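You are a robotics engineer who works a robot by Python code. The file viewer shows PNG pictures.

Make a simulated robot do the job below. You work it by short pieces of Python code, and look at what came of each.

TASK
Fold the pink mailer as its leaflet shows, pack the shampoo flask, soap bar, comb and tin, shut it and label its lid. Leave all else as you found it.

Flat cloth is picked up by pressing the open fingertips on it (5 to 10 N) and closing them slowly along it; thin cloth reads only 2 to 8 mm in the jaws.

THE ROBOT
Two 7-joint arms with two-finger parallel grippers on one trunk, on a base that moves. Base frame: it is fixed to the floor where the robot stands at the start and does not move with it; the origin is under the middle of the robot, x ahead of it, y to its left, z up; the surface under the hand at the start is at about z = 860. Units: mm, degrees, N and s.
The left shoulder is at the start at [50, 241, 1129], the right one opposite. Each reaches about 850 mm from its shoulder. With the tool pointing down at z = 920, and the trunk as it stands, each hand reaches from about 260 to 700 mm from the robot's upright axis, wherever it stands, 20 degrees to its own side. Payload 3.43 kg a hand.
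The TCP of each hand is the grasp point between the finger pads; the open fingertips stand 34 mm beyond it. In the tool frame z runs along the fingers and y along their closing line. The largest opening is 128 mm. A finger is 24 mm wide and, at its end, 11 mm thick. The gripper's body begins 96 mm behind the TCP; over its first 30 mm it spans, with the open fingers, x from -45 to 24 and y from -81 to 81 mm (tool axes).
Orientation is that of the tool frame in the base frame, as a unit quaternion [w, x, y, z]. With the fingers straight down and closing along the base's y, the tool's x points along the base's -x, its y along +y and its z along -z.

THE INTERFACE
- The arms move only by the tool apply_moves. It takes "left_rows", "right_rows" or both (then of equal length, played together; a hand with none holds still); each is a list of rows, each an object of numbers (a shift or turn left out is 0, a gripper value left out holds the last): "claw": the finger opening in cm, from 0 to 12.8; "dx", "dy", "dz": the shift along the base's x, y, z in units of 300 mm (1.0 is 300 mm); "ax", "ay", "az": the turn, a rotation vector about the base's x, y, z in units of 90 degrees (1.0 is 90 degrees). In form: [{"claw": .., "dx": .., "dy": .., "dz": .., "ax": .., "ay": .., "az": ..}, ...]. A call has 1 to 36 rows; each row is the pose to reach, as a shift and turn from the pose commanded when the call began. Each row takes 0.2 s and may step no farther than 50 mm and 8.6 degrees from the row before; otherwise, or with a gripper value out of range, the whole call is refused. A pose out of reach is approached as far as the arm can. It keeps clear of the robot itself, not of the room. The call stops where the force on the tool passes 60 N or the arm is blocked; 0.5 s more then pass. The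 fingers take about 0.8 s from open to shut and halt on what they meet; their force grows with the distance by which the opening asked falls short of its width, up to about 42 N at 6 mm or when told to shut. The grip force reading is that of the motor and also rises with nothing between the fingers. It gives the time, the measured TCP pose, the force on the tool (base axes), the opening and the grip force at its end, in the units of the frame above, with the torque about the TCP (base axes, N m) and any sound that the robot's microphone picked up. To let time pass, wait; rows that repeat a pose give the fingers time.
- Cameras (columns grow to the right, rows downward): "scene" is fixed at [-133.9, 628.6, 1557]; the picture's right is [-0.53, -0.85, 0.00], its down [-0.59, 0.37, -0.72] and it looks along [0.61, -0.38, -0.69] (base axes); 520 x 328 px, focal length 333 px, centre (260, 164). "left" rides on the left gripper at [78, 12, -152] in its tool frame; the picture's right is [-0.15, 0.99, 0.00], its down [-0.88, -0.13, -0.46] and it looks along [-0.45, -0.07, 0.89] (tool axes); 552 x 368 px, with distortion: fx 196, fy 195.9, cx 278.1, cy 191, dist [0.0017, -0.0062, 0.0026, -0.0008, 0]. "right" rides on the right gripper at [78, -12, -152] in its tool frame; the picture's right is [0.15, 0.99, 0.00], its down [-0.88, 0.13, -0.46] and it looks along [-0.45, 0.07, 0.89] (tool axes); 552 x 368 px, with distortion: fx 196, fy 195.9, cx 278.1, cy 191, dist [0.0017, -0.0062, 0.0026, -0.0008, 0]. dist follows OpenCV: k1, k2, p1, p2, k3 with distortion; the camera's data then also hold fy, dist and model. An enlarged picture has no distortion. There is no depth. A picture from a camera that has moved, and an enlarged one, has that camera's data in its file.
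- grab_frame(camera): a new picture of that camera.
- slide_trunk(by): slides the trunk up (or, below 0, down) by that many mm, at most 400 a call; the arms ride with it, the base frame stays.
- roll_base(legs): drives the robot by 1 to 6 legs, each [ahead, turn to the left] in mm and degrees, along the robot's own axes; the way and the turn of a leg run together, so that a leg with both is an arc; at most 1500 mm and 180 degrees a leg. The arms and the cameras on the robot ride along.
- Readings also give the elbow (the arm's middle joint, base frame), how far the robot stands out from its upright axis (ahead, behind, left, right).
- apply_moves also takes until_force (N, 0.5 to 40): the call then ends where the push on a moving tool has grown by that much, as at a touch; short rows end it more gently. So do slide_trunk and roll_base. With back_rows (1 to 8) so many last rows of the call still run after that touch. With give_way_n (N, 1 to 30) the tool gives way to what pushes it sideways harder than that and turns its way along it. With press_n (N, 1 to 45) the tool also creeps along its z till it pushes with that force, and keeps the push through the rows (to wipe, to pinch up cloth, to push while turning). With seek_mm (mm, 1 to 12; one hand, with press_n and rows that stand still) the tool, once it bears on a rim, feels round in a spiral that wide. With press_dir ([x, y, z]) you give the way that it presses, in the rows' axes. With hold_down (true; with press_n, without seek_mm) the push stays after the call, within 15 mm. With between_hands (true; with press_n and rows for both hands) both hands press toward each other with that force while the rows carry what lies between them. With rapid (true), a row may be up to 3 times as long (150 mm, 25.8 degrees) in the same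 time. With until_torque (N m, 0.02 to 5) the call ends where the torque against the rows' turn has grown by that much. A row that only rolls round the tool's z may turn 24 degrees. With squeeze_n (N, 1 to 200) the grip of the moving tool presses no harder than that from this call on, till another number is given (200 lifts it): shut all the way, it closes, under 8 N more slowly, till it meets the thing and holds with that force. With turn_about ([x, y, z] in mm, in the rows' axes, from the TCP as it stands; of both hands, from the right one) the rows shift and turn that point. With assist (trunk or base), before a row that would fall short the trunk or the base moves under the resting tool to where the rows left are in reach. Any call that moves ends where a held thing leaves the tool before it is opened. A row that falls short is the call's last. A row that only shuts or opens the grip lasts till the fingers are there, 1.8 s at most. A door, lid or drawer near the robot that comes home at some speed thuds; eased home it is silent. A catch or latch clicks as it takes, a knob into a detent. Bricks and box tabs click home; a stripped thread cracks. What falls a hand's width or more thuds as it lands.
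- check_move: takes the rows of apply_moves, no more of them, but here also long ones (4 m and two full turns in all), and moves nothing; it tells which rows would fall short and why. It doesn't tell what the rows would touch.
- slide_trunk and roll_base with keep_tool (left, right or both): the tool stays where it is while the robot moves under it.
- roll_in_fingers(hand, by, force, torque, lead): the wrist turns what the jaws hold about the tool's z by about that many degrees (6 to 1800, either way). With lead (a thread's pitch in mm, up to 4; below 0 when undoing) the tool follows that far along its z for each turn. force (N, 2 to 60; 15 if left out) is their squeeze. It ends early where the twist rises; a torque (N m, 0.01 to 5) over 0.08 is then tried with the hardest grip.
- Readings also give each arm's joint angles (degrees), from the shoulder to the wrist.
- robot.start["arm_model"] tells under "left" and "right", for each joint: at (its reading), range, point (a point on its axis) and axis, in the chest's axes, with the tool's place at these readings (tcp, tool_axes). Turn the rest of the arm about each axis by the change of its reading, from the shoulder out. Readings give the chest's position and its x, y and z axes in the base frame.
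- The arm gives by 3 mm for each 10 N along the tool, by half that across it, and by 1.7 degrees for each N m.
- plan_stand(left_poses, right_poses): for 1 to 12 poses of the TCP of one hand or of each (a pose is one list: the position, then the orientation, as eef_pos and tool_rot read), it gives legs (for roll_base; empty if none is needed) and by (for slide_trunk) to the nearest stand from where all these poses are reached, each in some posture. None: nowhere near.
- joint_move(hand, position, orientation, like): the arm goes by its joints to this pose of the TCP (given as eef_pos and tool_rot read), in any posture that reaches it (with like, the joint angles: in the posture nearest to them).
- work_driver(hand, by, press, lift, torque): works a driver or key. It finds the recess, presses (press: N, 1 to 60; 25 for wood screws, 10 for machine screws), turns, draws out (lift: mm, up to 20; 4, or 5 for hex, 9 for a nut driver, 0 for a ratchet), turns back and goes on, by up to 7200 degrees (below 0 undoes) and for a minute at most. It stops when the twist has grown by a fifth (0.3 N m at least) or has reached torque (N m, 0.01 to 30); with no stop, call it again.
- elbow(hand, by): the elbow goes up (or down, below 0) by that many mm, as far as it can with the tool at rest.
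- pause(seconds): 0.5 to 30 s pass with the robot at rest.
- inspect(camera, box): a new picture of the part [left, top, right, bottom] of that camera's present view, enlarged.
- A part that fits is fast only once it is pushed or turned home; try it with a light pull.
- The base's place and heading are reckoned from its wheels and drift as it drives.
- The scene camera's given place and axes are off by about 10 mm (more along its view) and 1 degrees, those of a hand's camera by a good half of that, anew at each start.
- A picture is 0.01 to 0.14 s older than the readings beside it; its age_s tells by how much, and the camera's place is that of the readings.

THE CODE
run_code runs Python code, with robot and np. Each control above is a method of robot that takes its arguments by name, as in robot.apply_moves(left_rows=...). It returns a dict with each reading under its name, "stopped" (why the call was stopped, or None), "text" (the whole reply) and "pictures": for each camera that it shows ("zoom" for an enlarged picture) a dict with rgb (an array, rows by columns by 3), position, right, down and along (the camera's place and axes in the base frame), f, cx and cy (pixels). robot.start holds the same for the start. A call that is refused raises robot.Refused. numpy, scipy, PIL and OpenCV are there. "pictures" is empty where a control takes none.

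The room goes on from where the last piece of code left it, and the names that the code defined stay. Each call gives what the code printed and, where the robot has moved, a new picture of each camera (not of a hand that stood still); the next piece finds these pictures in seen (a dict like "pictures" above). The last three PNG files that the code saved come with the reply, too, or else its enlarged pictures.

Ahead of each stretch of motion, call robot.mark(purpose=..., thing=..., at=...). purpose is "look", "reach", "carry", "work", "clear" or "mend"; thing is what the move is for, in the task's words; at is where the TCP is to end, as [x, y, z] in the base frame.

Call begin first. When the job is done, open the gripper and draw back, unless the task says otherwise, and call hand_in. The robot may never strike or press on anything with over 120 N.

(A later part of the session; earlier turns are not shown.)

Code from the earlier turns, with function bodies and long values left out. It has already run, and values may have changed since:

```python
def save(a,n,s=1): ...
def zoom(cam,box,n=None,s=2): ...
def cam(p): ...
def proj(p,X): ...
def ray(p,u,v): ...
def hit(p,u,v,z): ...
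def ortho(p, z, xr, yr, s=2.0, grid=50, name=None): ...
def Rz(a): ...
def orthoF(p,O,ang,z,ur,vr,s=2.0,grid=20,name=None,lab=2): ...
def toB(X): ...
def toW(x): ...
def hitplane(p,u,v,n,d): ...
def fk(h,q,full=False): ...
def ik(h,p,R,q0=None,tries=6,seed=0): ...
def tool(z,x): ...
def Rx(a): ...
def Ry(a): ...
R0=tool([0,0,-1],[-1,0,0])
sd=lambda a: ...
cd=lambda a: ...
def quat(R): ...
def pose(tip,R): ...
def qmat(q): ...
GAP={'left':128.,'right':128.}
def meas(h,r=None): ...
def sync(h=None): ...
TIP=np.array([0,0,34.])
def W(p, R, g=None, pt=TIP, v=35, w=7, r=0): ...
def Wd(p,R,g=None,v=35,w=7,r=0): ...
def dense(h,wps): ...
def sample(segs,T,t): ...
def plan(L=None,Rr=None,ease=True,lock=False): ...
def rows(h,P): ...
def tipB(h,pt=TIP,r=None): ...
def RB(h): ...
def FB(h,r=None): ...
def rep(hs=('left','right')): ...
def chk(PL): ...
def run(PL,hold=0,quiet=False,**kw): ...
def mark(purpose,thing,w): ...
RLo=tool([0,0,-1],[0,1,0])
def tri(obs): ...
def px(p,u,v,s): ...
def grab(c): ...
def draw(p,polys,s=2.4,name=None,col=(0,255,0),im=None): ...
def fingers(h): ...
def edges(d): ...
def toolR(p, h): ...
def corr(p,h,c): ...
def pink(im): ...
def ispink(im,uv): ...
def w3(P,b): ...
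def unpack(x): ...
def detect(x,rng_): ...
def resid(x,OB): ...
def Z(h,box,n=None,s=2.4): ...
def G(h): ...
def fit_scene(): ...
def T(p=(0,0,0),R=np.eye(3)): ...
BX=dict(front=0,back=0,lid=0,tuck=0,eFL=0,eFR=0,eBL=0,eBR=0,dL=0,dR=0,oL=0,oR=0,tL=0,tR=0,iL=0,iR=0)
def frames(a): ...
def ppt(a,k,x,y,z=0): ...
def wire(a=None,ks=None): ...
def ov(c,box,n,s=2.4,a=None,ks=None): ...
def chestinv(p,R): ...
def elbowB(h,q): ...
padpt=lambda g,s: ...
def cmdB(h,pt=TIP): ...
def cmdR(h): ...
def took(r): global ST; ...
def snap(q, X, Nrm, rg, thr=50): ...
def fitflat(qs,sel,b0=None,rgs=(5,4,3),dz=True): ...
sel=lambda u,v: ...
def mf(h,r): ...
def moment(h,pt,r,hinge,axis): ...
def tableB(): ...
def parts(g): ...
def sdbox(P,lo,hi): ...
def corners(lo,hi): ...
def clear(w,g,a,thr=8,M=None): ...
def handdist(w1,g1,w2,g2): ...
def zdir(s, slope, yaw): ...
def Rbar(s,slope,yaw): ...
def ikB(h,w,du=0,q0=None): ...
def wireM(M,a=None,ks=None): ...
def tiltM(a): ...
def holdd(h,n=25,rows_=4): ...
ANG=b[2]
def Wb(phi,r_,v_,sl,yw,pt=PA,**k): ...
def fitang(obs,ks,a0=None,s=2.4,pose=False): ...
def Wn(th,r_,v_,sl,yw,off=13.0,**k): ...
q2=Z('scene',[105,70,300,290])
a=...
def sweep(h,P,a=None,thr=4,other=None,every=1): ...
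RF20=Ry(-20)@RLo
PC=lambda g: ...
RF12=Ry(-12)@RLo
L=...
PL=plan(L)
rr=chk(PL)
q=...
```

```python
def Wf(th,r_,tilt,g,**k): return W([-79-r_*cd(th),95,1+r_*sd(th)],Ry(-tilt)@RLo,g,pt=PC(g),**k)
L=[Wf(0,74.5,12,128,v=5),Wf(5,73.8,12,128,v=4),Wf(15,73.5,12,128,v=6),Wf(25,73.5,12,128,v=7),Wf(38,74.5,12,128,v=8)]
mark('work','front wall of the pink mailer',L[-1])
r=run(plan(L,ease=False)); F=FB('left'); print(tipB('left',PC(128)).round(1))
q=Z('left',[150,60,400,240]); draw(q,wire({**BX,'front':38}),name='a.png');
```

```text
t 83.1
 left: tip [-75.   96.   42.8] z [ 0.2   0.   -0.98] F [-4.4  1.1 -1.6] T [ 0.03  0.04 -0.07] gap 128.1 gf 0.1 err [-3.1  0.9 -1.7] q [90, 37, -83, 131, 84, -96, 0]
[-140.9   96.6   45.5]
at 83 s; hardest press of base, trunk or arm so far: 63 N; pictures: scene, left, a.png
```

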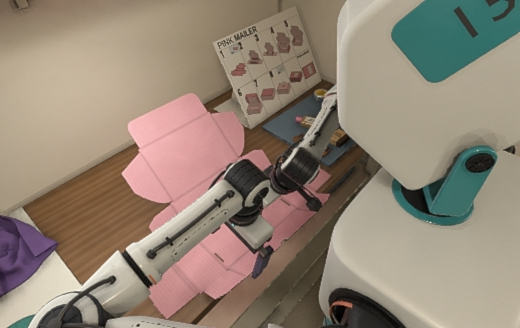

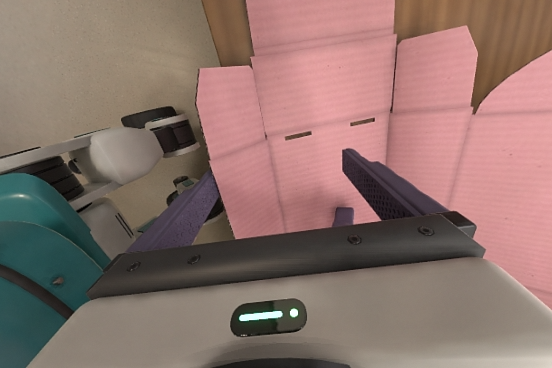

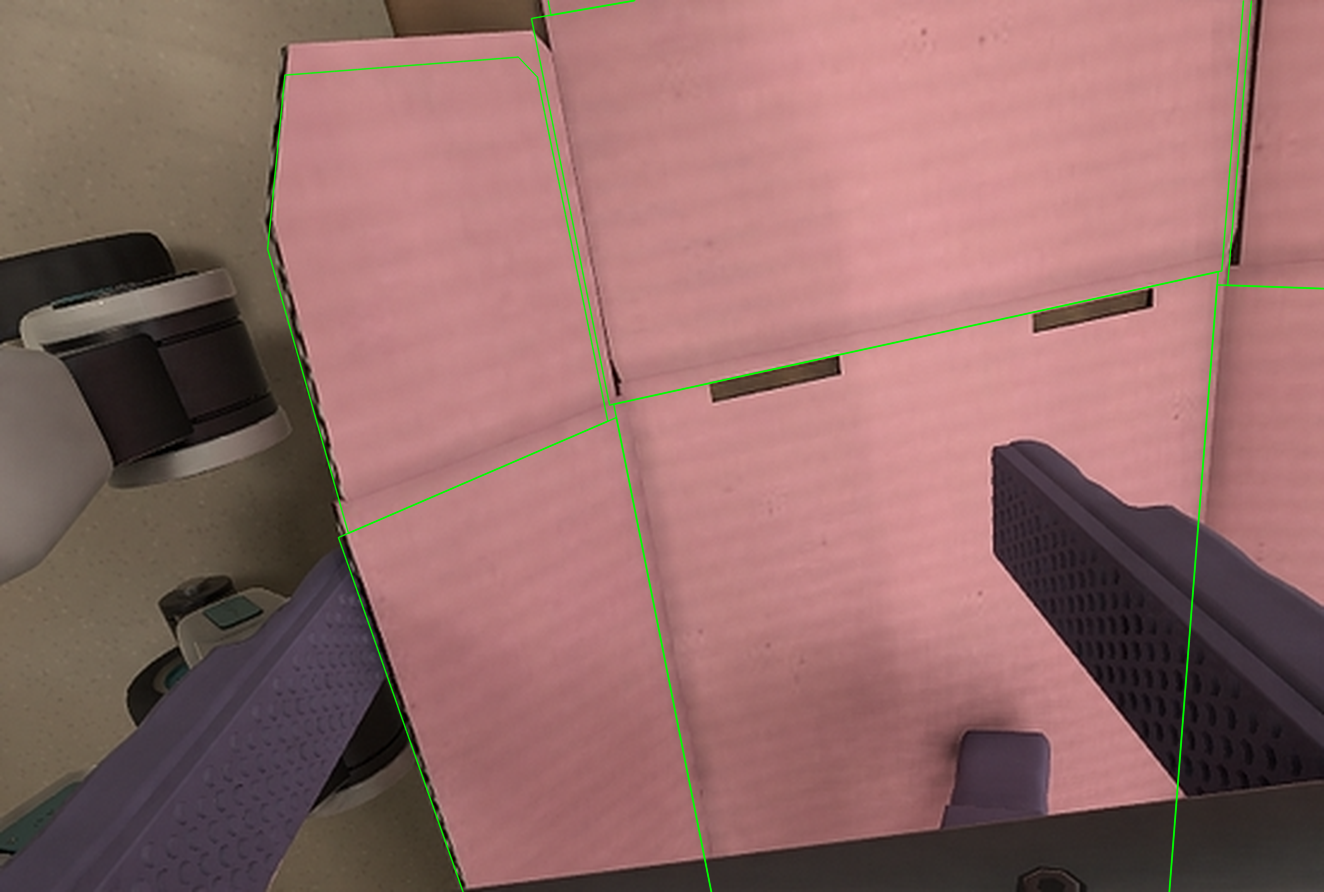

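```python
Pt=padpt(128,-1)
L=[Wf(52,76,10,128,v=10),Wf(68,77,6,128,v=11),Wf(84,77.5,1,128,v=11),W([-70,95,60],RLo,128,pt=Pt,v=9),W([-60,95,58],RLo,128,pt=Pt,v=6)]
PL=plan(L,ease=False); sweep('left',PL['left'][-2:],a={**BX,'front':108},other='right')
mark('work','front wall of the pink mailer',L[-1])
r=run(PL,hold=2); print(mf('left',r),moment('left',Pt,r,[-79,0,1],[0,1,0]))
q=Z('left',[150,60,400,240]); draw(q,wire({**BX,'front':108}),name='a.png')
L=[W([-85,95,62],RLo,128,pt=Pt,v=10),W([-116,100,62],RLo,128,pt=Pt,v=14)]
mark('clear','front wall of the pink mailer',L[-1]); r=run(plan(L))
q=Z('left',[150,60,400,240]); draw(q,wire({**BX,'front':77}),name='b.png');
```

```text
row 0 [-2. 95. 59.]  29
  row 1 [ 4. 95. 58.] f-/front:-1 29
t 85.6
 left: tip [ 1.  95.8 59.2] z [-0.01  0.01 -1.  ] F [-2.1  0.4  3.7] T [ 0.01  0.33 -0.04] gap 128.1 gf 0.0 err [-2.7  0.6  1.2] q [90, 30, -81, 102, 92, -99, -21]
[-3.06 -0.23  3.44] 0.235
t 87.1
 left: tip [-52.  100.5  62.6] z [ 0.01  0.   -1.  ] F [-0.5 -0.1 -0.5] T [0.02 0.03 0.01] gap 128.1 gf 0.0 err [-0.3  0.4  0.6] q [93, 35, -81, 115, 96, -99, -12]
at 87 s; hardest press of base, trunk or arm so far: 63 N; pictures: scene, left, a.png, b.png
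```

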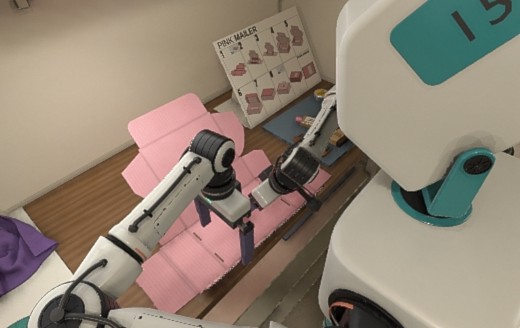

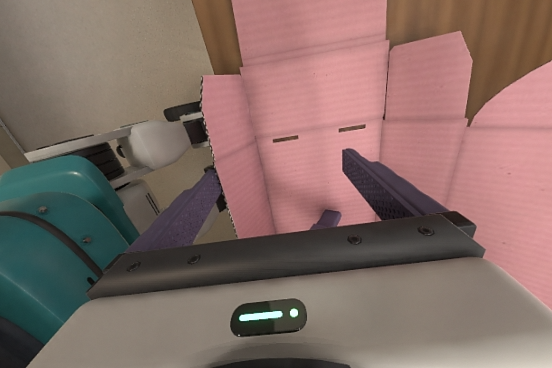

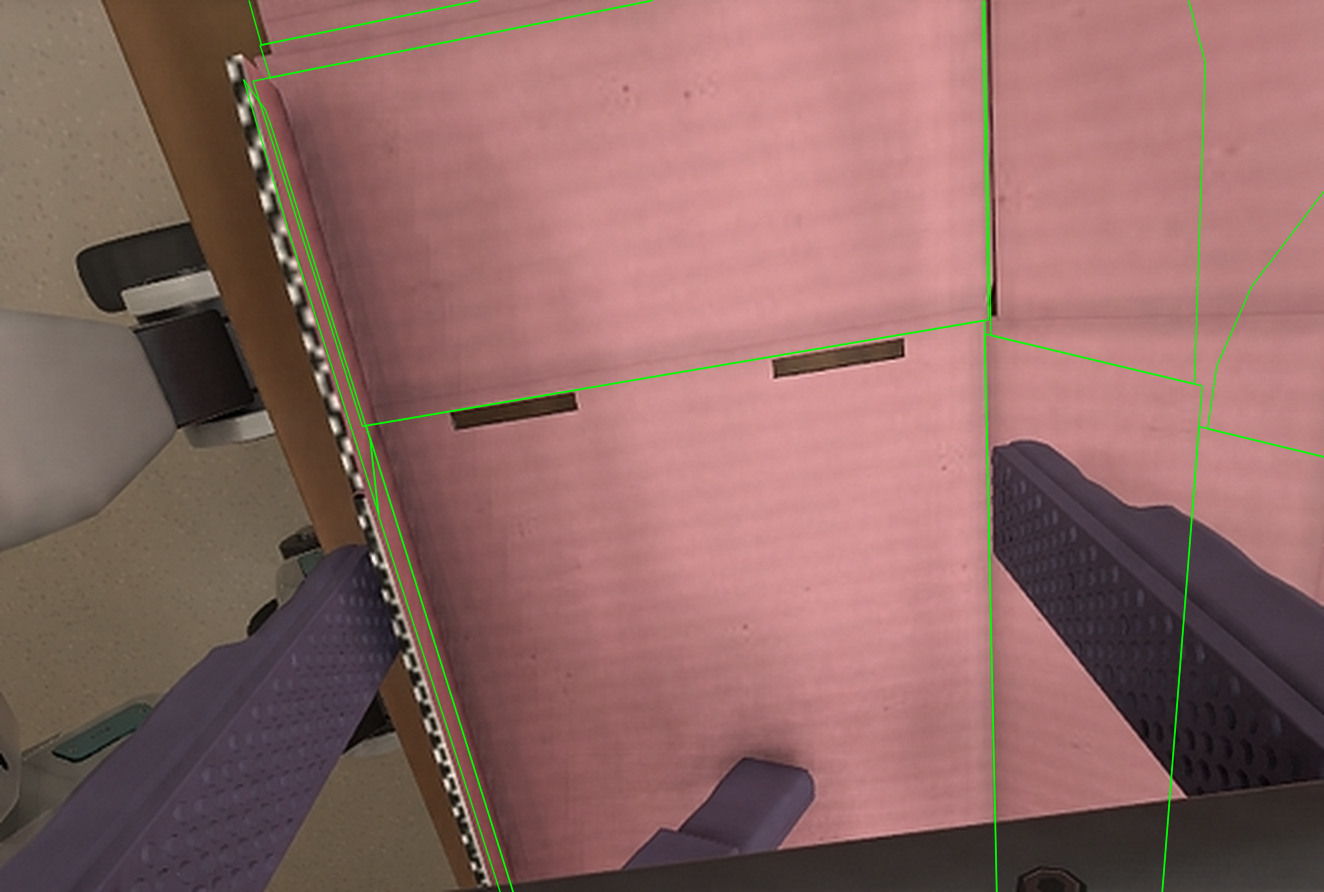

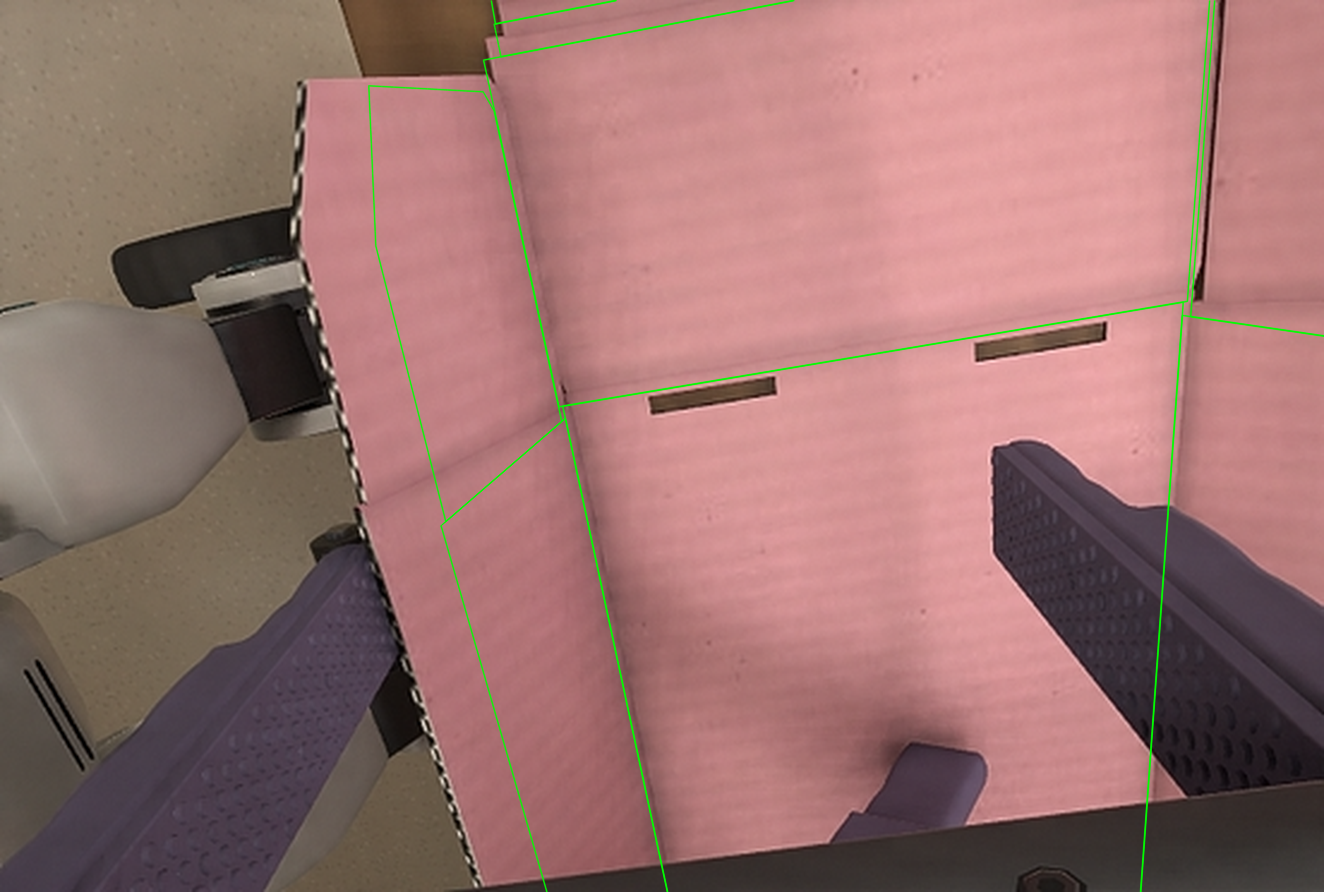

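```python
q2=Z('scene',[105,70,300,290],'b.png'); q=Z('left',[330,0,552,200],'a.png'); q3=Z('right',[0,0,552,260],'c.png')
```

```text
at 87 s; hardest press of base, trunk or arm so far: 63 N; pictures: b.png, a.png, c.png
```

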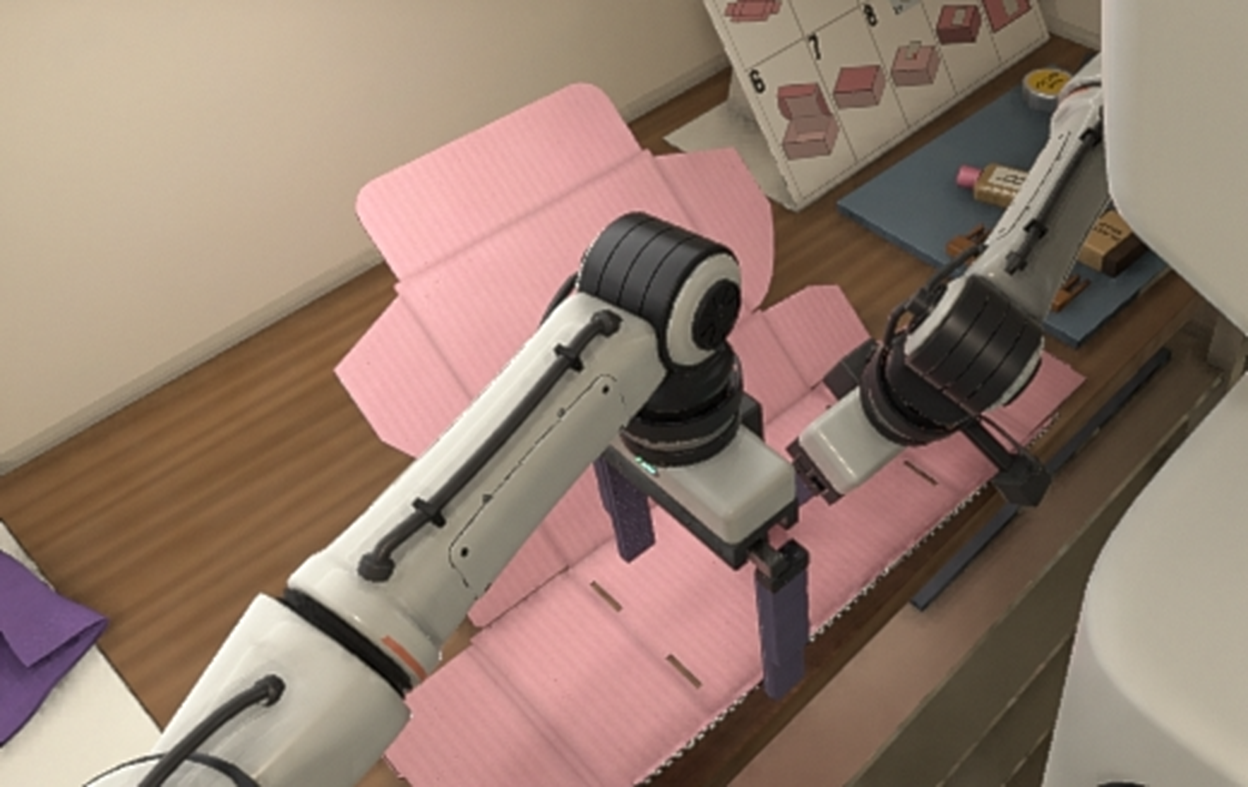

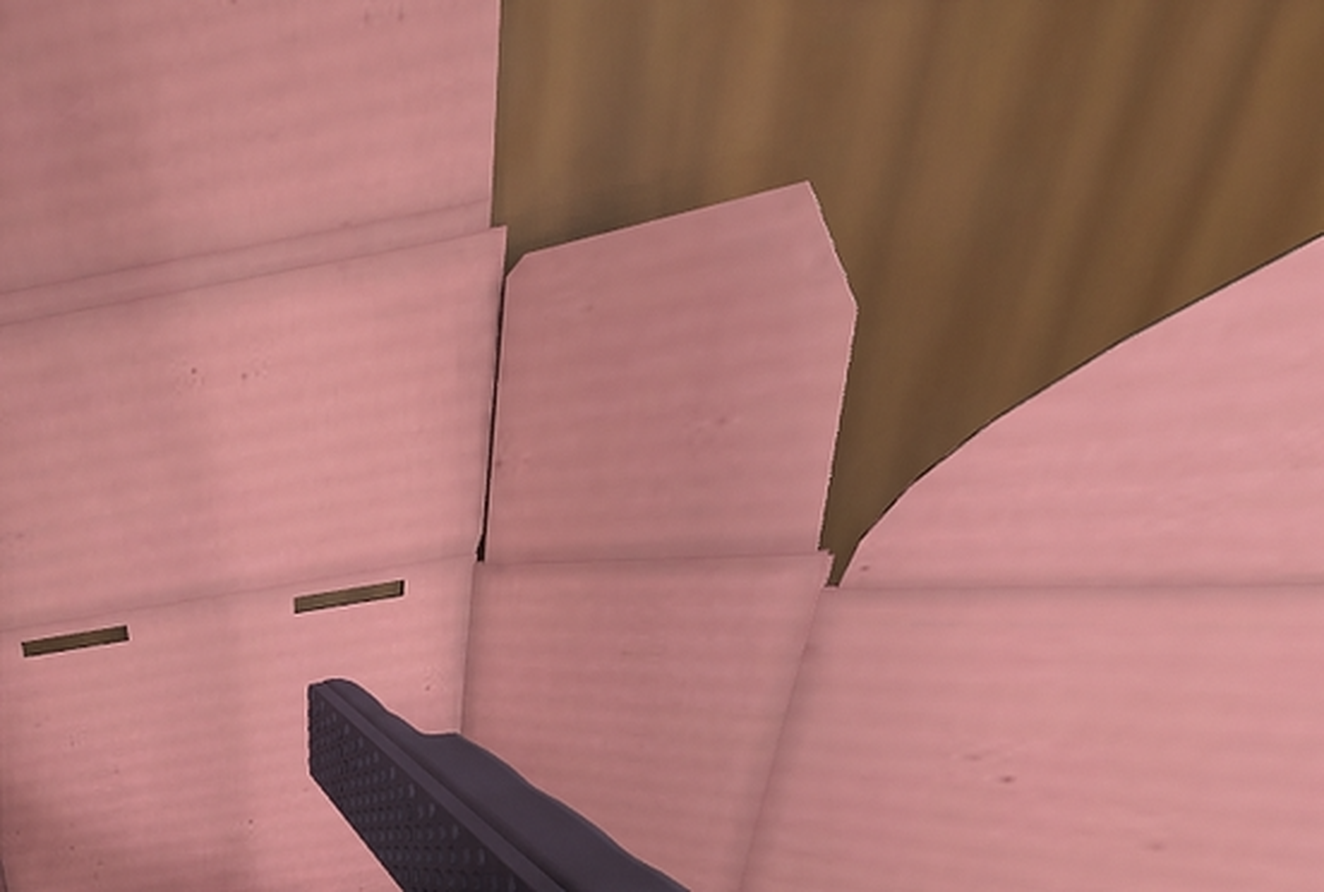

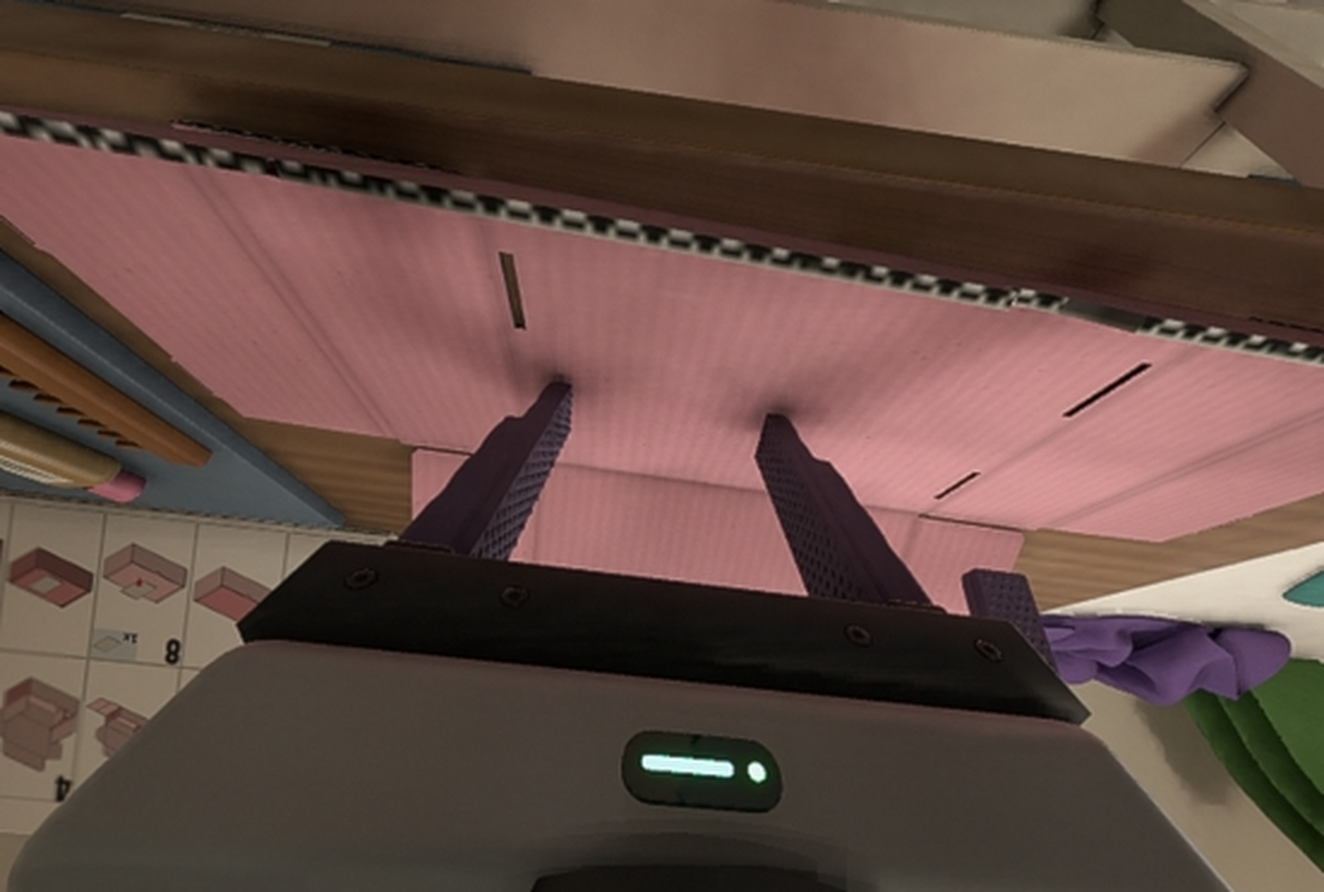

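```python
a=fitang([(q2,393,287,'lid',153,112),(q2,334,370,'dL',122,68),(q,808,181,'eBL',59,74.7),(q,857,305,'eBL',72,50),(q,832,552,'back',77,119.3),(q2,645,150,'lid',153,-112),(q2,735,149,'dR',122,-68),(q2,837,286,'eBR',59,-74.7),(q,505,227,'oL',80,78),(q,404,588,'floor',58,116.5),(q,23,650,'floor',-58,116.5)],['back','lid','dL','dR','eBL'],{**BX,'back':45},pose=True)
```

```text
{'back': 45.9, 'lid': -2.2, 'dL': 15.4, 'dR': 2.1, 'eBL': 1.2} [ 1.9  3.3 -0.3] [0.8 0.2 0.3 1.1 2.7 1.6 1.5 2.  0.9 1.2 1.5]
at 87 s; hardest press of base, trunk or arm so far: 63 N; pictures: none, as the robot has not moved
```

```python
BX.update(back=46,lid=-2.2,dL=15,dR=2); O=toW([1.5,2.5,0]); ANG-=.2
L=[W([-146,100,48],RLo,128,pt=Pt,v=12)]
mark('clear','front wall of the pink mailer',L[-1]); run(plan(L),quiet=True)
Rr=[W([14,-57,12],Ry(-24)@R0,None,v=6,r=.5),W([20,-57,9],Ry(-4)@R0,None,v=8,r=.5),W([20,-57,3],R0,None,v=4)]
mark('reach','floor of the pink mailer',Rr[-1]); run(plan(None,Rr),quiet=True); r=holdd('right',25)
q=Z('left',[150,20,480,240]); draw(q,wire({**BX,'front':48}),name='a.png');
```

```text
t 91.0
 right: tip [ 15.6 -55.3   3.1] z [-0.  0. -1.] F [-8.5 -0.3 24.6] T [-0.24  0.24 -0.09] gap 88.7 gf 0.0 err [-1.3 -0.   7.4] q [89, 19, -88, 94, 90, -91, 77]
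at 91 s; hardest press of base, trunk or arm so far: 63 N; pictures: scene, right, left, a.png
```

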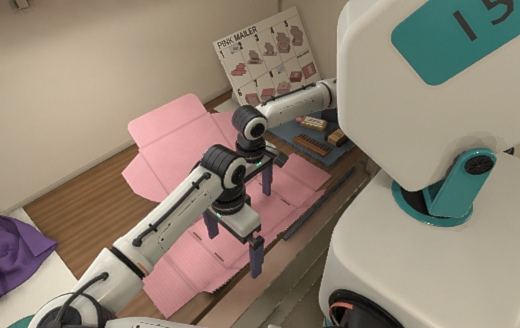

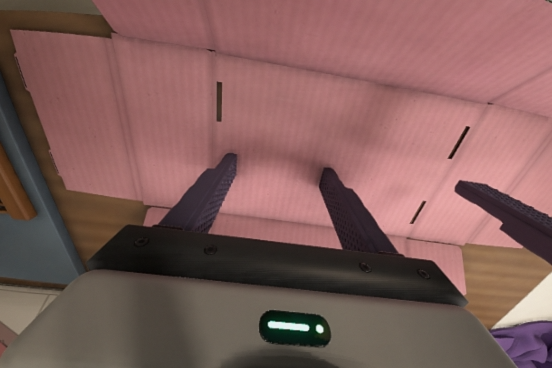

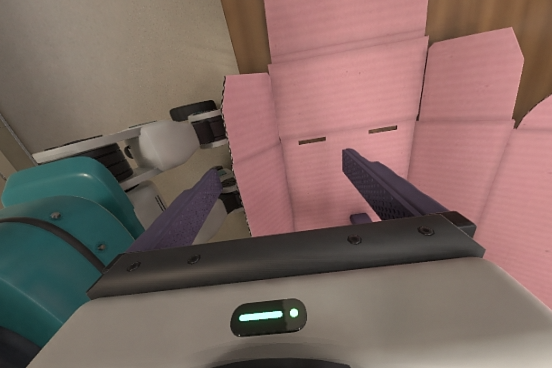

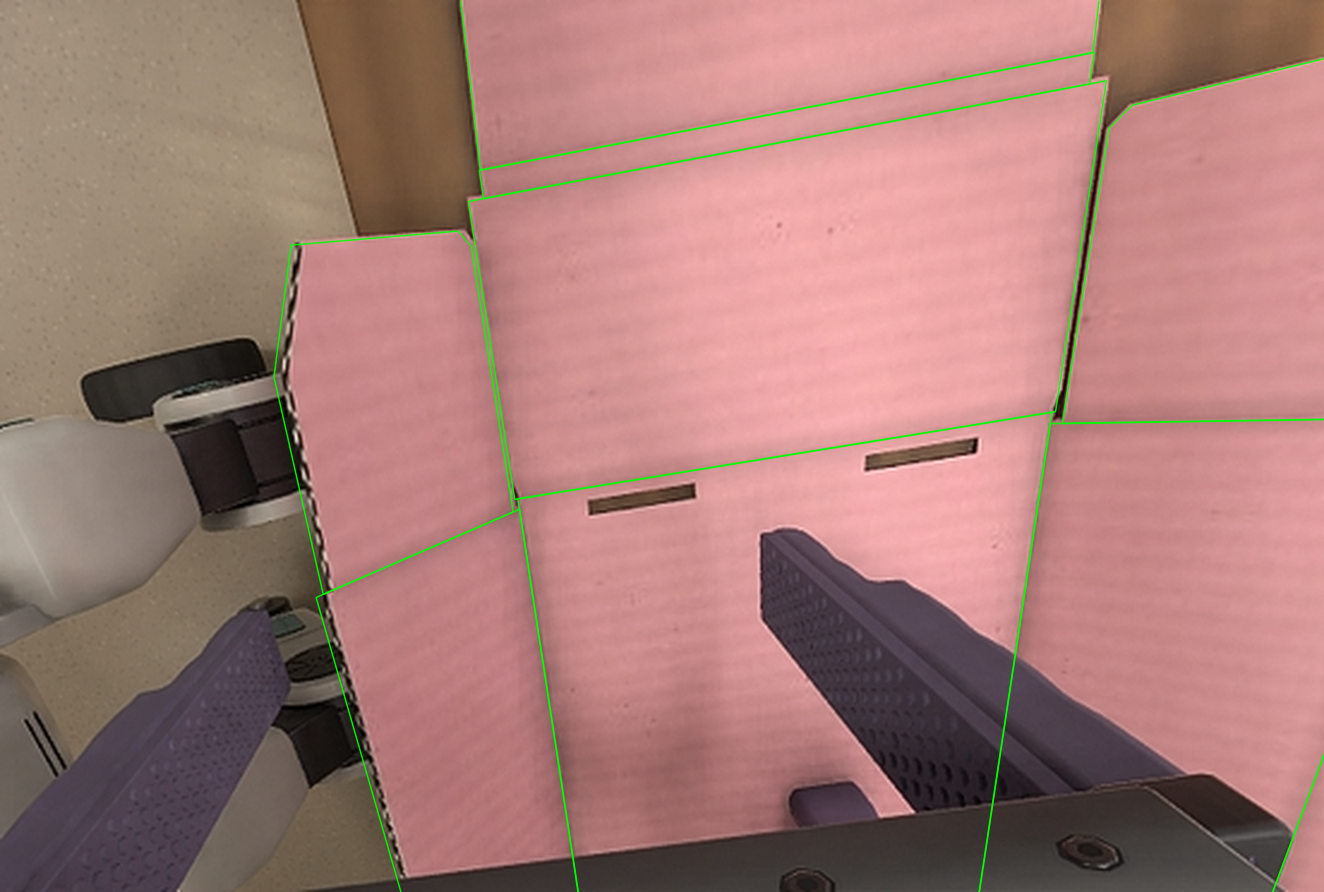

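```python
def Wt(th,r_,g,**k): return W([-79-r_*cd(th)-1*sd(th),100,.8+r_*sd(th)-1*cd(th)],RLo,g,pt=padpt(g,-1),**k)
L=[W([-128,100,48],RLo,100,pt=padpt(100,-1),v=12),W([-104,100,60],RLo,60,pt=padpt(60,-1),v=12),Wt(90,64,28,v=12),Wt(105,64,28,v=12),Wt(120,64,28,v=12),Wt(135,64,28,v=12),Wt(150,64,28,v=10)]
PL=plan(L); sweep('left',PL['left'],other='right',thr=-99)
mark('work','front wall of the pink mailer',Wt(175,64,28))
r=run(PL,hold=2); print(mf('left',r),moment('left',padpt(28,-1),r,[-79,0,1],[0,1,0]))
if not r['stopped']:
    r=run(plan([Wt(163,64,28,v=4),Wt(176,64,28,v=4)],ease=False),hold=2,until_force=12); print(tipB('left',padpt(28,-1)).round(1),mf('left',r))
q=Z('left',[150,20,480,240]); draw(q,wire({**BX,'front':175}),name='a.png'); q=Z('right',[200,60,552,280],'b.png')
```

```text
t 93.7
 left: tip [-12.5  99.6  38.9] z [-0.01  0.   -1.  ] F [-6.6  1.1 11.3] T [ 0.    0.42 -0.03] gap 28.9 gf 3.6 err [-2.2 -0.5  5.2] q [89, 33, -82, 105, 92, -97, -20]
[-7.43  1.2  12.09] 0.917
 >> stopped in row 5 (left hand): the force on the tool changed by as much as was asked; the commanded pose now lies on the row's line, as far along as the tool got 
t 95.4
 left: tip [-10.   99.4  35.3] z [-0.02  0.   -1.  ] F [-6.   0.8  6.6] T [ 0.05  0.26 -0.01] gap 28.3 gf 2.7 err [-0.9  0.1  2. ] q [89, 32, -82, 104, 92, -97, -21]
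[-24.   99.5  35.5] None
at 95 s; hardest press of base, trunk or arm so far: 63 N; pictures: scene, left, a.png, b.png
```

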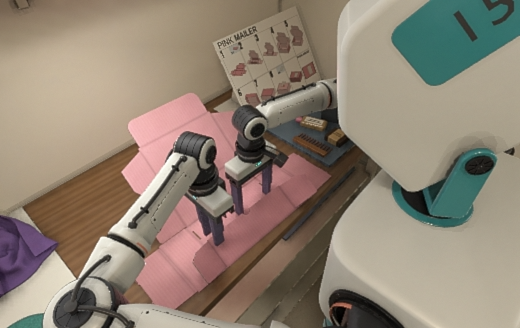

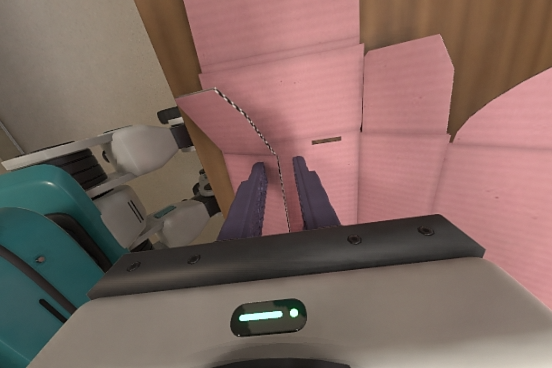

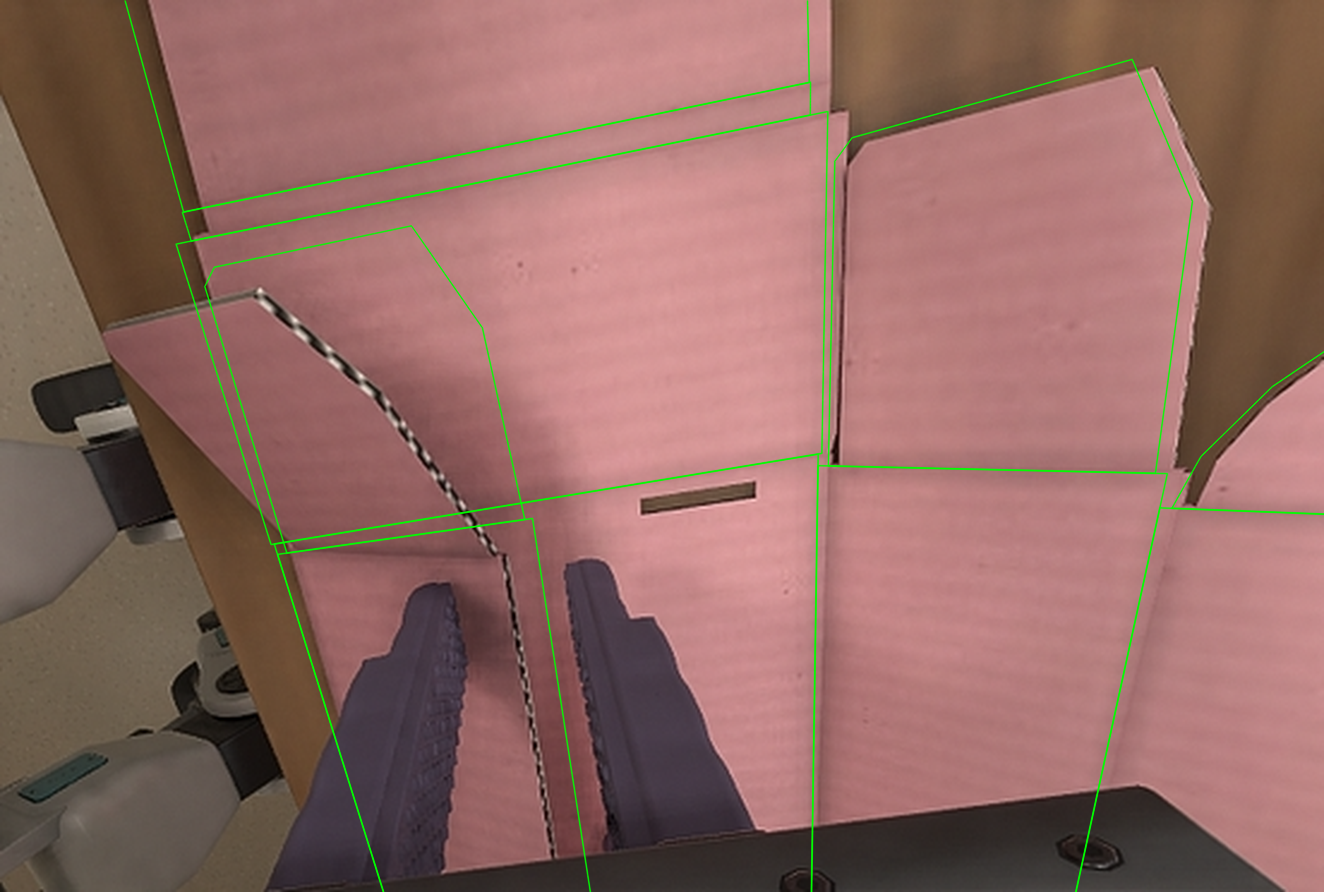

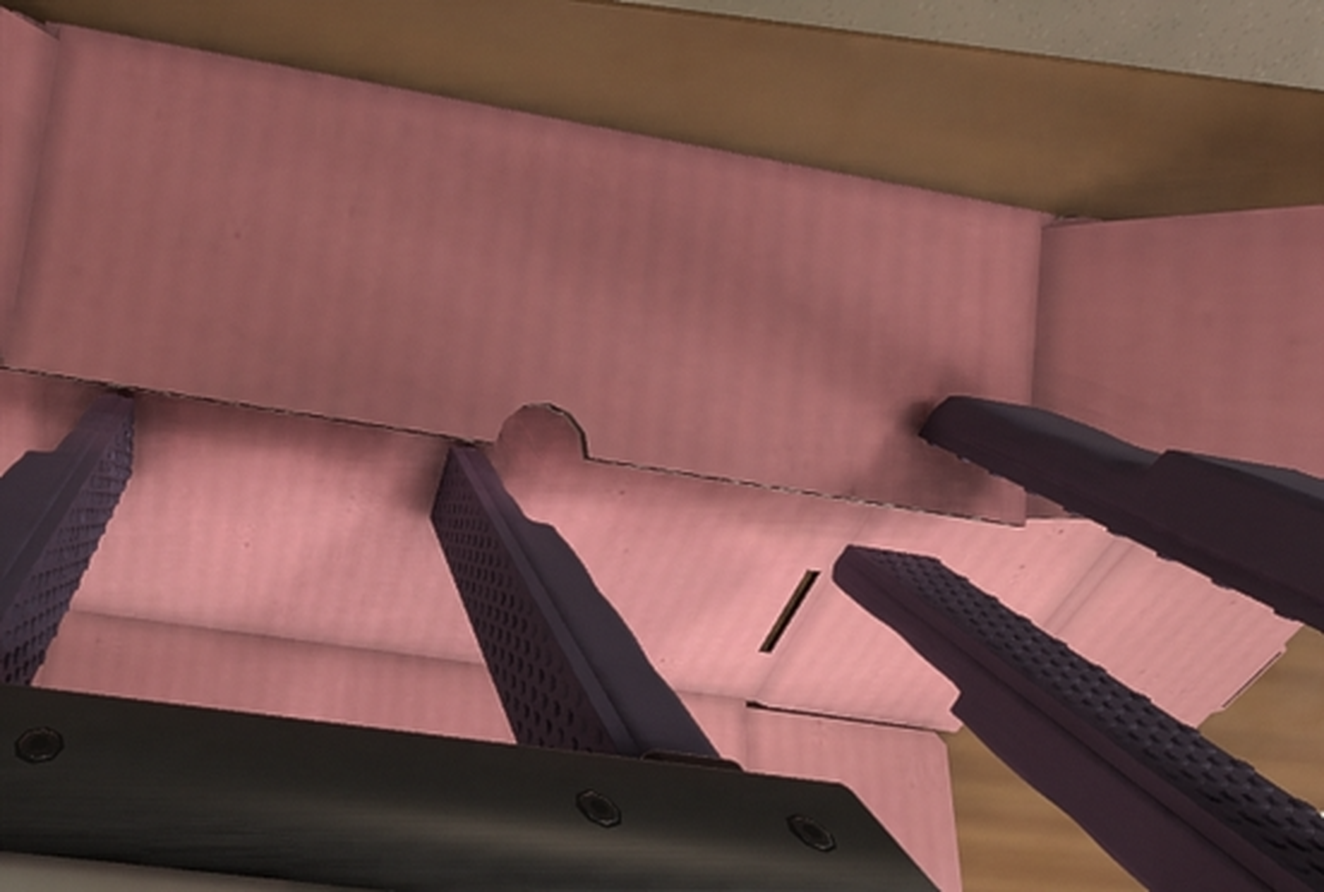

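```python
L=[Wt(130,65,28,v=10),Wt(110,65,32,v=13),Wt(90,65,45,v=13),W([-124,100,60],RLo,72,pt=padpt(72,-1),v=14)]
mark('clear','front wall of the pink mailer',L[-1]); r=run(plan(L))
q=Z('left',[150,20,480,240]); draw(q,wire({**BX,'front':70}),name='a.png'); q2=Z('scene',[105,90,340,310]); draw(q2,wire({**BX,'front':70}),name='b.png');
```

```text
t 97.5
 left: tip [-88.1 101.4  59.3] z [ 0.02 -0.   -1.  ] F [0.4 0.5 0.2] T [-0.01 -0.03  0.02] gap 72.6 gf 0.0 err [-0.7  1.5 -0.7] q [91, 37, -79, 123, 96, -99, -7]
at 98 s; hardest press of base, trunk or arm so far: 63 N; pictures: scene, left, a.png, b.png
```

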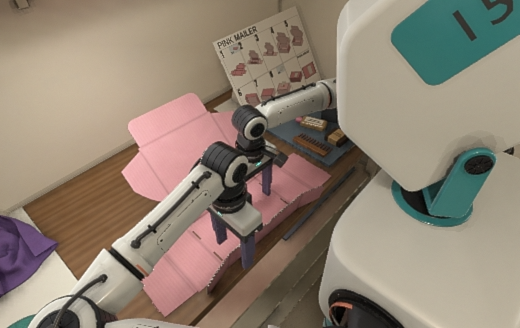

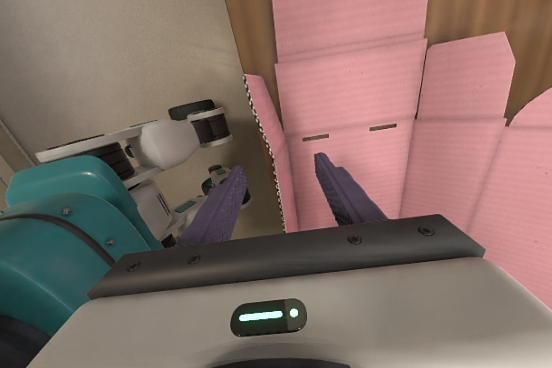

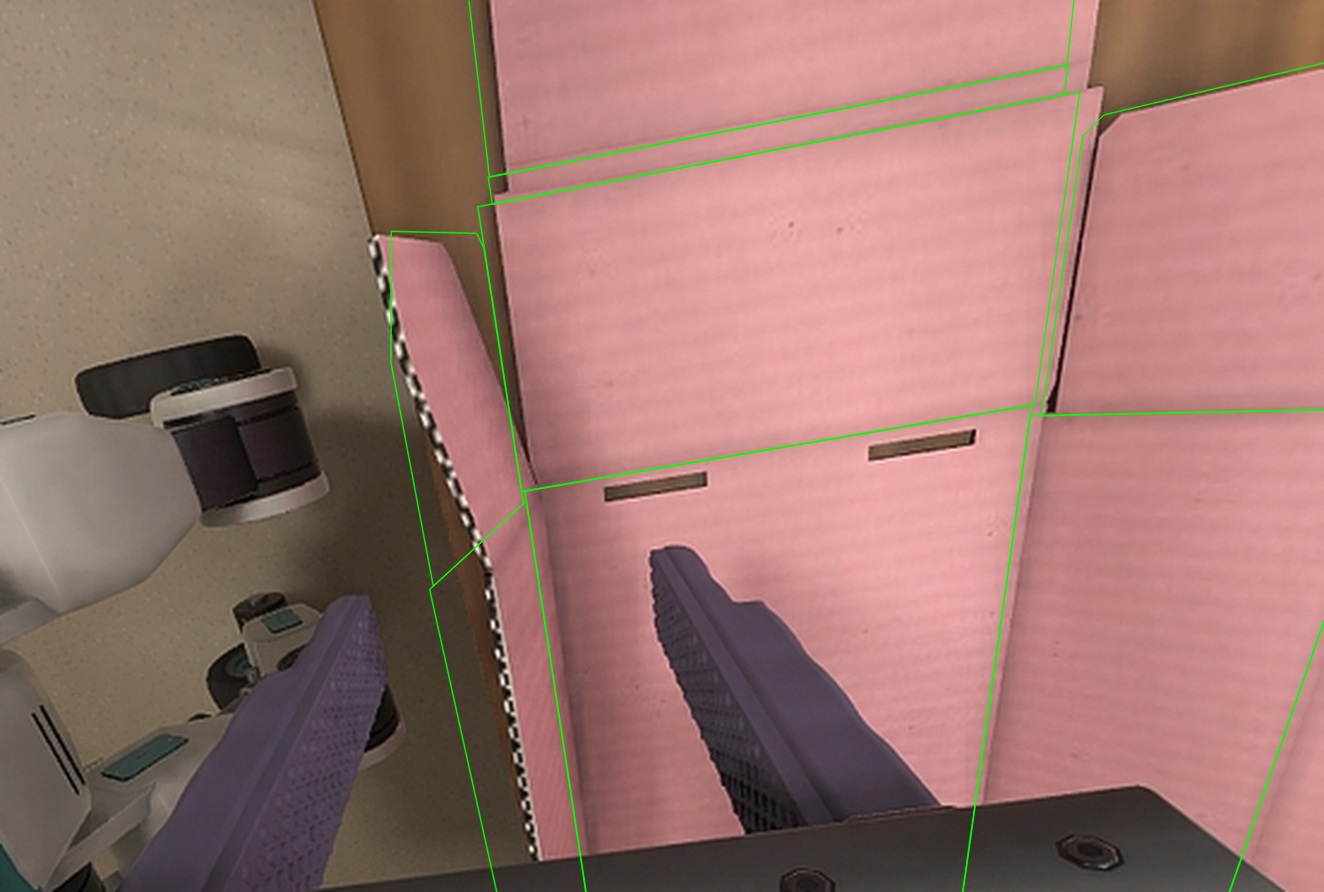

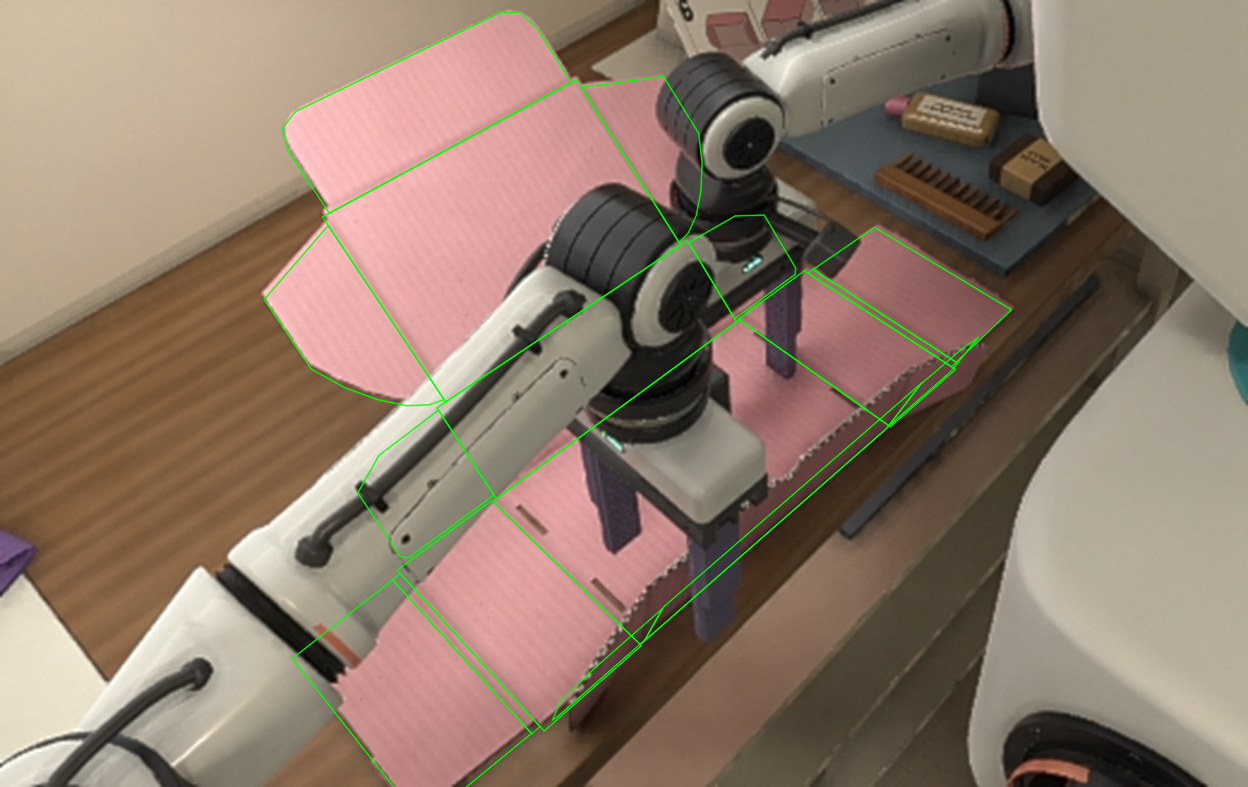

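```python
a=fitang([(q,490,570,'front',-77.2,119.3),(q,374,238,'eFL',-59,74.7),(q,443,244,'eFL',-7,74.7),(q,1102,87,'oL',80,78),(q,495,195,'oL',-80,78),(q,975,437,'floor',58,116.5),(q,605,494,'floor',-58,116.5),(q2,572,730,'eFL',-7,74.7),(q2,983,342,'eFR',-59,-74.7),(q2,1013,308,'iR',-73,-76.1),(q2,877,225,'iR',73,-76.1),(q2,262,293,'dL',122,68),(q2,665,76,'dR',122,-68)],['front','eFL','eFR','back'],{**BX,'front':80,'eFL':-12,'eFR':-12},pose=True)
```

```text
{'front': 78.2, 'eFL': -14.0, 'eFR': -11.0, 'back': 45.1} [ 3.  -0.2 -0.8] [2.  0.5 1.8 2.4 1.4 0.3 0.3 4.6 1.5 2.4 1.9 0.8 1.2]
at 98 s; hardest press of base, trunk or arm so far: 63 N; pictures: none, as the robot has not moved
```

```python
BX.update(front=78,eFL=-14,eFR=-11,back=45); O=toW([3,-.2,0]); ANG-=.8
RS=Rx(54)@R0; print(RS[:,2])
wS=W([-32,-106,9],RS,0)
print(ikB('right',wS),clear(wS,0,{**BX,'back':147,'lid':6,'dR':3,'eBR':-30},12))
Rr=[W([14,-57,22],R0,70,v=15,r=1),W([-20,-95,24],Rx(40)@R0,10,v=20,r=1),W([-32,-106,12],RS,0,v=8)]
L=[W([-88,104,100],RLo,60,v=25,r=1),W([-20,215,125],Rbar(1,65,5),0,v=40,r=2),W([165,240,80],Rbar(1,26,6),0,v=40,r=1.5),Wb(30,122,200,22,4,pt=TIP,v=25,r=1),Wb(30,122,135,20,3,pt=TIP,v=22)]
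PL=plan(L,Rr); sweep('left',PL['left']); sweep('right',PL['right']); print(ikB('left',L[-1])); chk(PL)
L2=[Wb(48,120,133,17,-3,pt=TIP,v=16),Wb(64,112,125,19,-10,pt=TIP,v=16),Wn(82,88,102,23,-13,v=15),Wn(96,64,92,27,-11,v=13),Wn(110,62,90,29,-7,off=14,v=11),Wn(125,61,88,34,-2,off=14,v=11),Wn(138,60,86,40,0,off=13,v=9)]
for w,th in zip(L2,(54,70,82,96,110,125,138)): print(ikB('left',w),clear(w,0,{**BX,'back':th},3),handdist(w,0,wS,0))
```

```text
[ 0.          0.80901699 -0.58778525]
(0.0, [42, 64, -53, 117, 110, -53, 36], [-240.0, -542.0, 165.0]) f+/floor:8 f-/floor:-1 F+/dR:-9 F-/dR:5 f-/oR:5 f+/table:9 f-/table:0 F-/table:15
  row 0 [ 14. -55.   8.] f+/table:8 f-/table:8 999
  row 7 [ -7. -81.  23.] f-/table:12 999
  row 8 [-11. -85.  23.] f-/table:12 999
  row 11 [-22. -96.  22.] f-/table:12 999
  row 12 [-24. -99.  20.] f-/table:10 999
  row 13 [ -26. -101.   18.] f-/table:8 999
  row 14 [ -29. -103.   15.] f-/table:6 999
  row 15 [ -31. -105.   13.] f-/floor:2 f-/table:4 999
  row 16 [ -32. -106.   12.] f-/floor:2 f+/table:12 f-/table:3 999
(1.0, [76, 17, -43, 8, 114, -98, -102], [-111.0, 297.0, 210.0])
17 rows: left hand would fall short: row 13, 14, 15 (row 13: the arm is stretched; short by 24.0 mm and 2.0 degrees; another posture of the arm reaches the last pose; with assist the robot looks for a place from which the rows are in reach)
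(0.6, [77, 17, -46, 8, 119, -105, -102], [-110.0, 299.0, 218.0]) f-/dL:-0 F-/dL:-1 296
(0.0, [73, 22, -45, 25, 119, -107, -95], [-123.0, 323.0, 199.0]) f-/dL:-1 F-/dL:1 278
(0.0, [69, 27, -51, 42, 123, -100, -90], [-140.0, 346.0, 180.0]) f-/lid:-1 f-/dL:0 F-/dL:3 242
(0.0, [64, 33, -51, 58, 122, -92, -83], [-165.0, 373.0, 161.0]) f-/back:2 f-/lid:2 F-/eBL:3 218
(0.0, [59, 38, -48, 71, 119, -86, -76], [-189.0, 396.0, 150.0]) f-/back:1 209
(0.0, [56, 44, -48, 84, 115, -79, -66], [-212.0, 418.0, 150.0]) f-/back:-1 199
(0.0, [59, 47, -53, 91, 112, -76, -59], [-218.0, 430.0, 165.0]) f-/back:1 190
at 98 s; hardest press of base, trunk or arm so far: 63 N; pictures: scene
```

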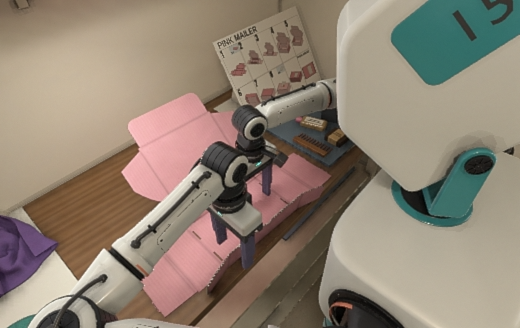

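```python
Rr=[W([14,-57,26],R0,70,v=15,r=1),W([-30,-95,26],Rx(40)@R0,10,v=20,r=1),W([-47,-106,13],RS,0,v=8)]
L=[W([-88,104,100],RLo,60,v=25,r=1),W([-20,215,125],Rbar(1,65,8),0,v=40,r=2),W([150,235,80],Rbar(1,28,16),0,v=40,r=1.5),Wb(31,118,195,24,16,pt=TIP,v=25,r=1),Wb(31,120,138,21,12,pt=TIP,v=22)]
PL=plan(L,Rr); sweep('left',PL['left']); rr=chk(PL)
L2=[Wb(48,118,135,18,2,pt=TIP,v=16),Wb(64,112,125,19,-8,pt=TIP,v=16),Wn(82,88,102,23,-13,v=15),Wn(96,64,92,27,-11,v=13),Wn(110,62,90,29,-7,off=14,v=11),Wn(125,61,88,34,-2,off=14,v=11),Wn(136,60,86,40,0,off=13,v=9)]
if 'every row is in reach' in rr['text']:
    mark('reach','back wall of the pink mailer',L[-1]); run(PL); holdd('right',22)
    chk(plan(L2)); q2=Z('scene',[105,90,340,310]); draw(q2,wire(),name='b.png');
```

```text
17 rows: every row is in reach
t 102.0
 left: tip [182.9 140.7  59.9] z [ 0.21 -0.91 -0.36] F [0.4 0.4 0.2] T [ 0.01 -0.    0.01] gap 0.0 gf 32.3 err [ 0.5  2.5 -2.6] q [65, 37, -58, 51, 133, -74, -84]
 right: tip [ -36.7 -106.6    9.1] z [ 0.02  0.82 -0.57] F [ 6.5  2.2 17.1] T [ 0.4  -0.16 -0.1 ] gap 0.0 gf 32.5 err [ 9.5 -1.1 -4.6] q [55, 69, -70, 119, 117, -44, 31]
t 103.0
 right: tip [ -37.8 -105.8    8.3] z [ 0.02  0.82 -0.56] F [ 5.4  1.5 22.2] T [ 0.5  -0.1  -0.13] gap 0.0 gf 32.3 err [ 0.8 -1.1  4.3] q [54, 69, -70, 119, 117, -43, 30]
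14 rows: every row is in reach
at 103 s; hardest press of base, trunk or arm so far: 63 N; pictures: scene, right, left, b.png
```

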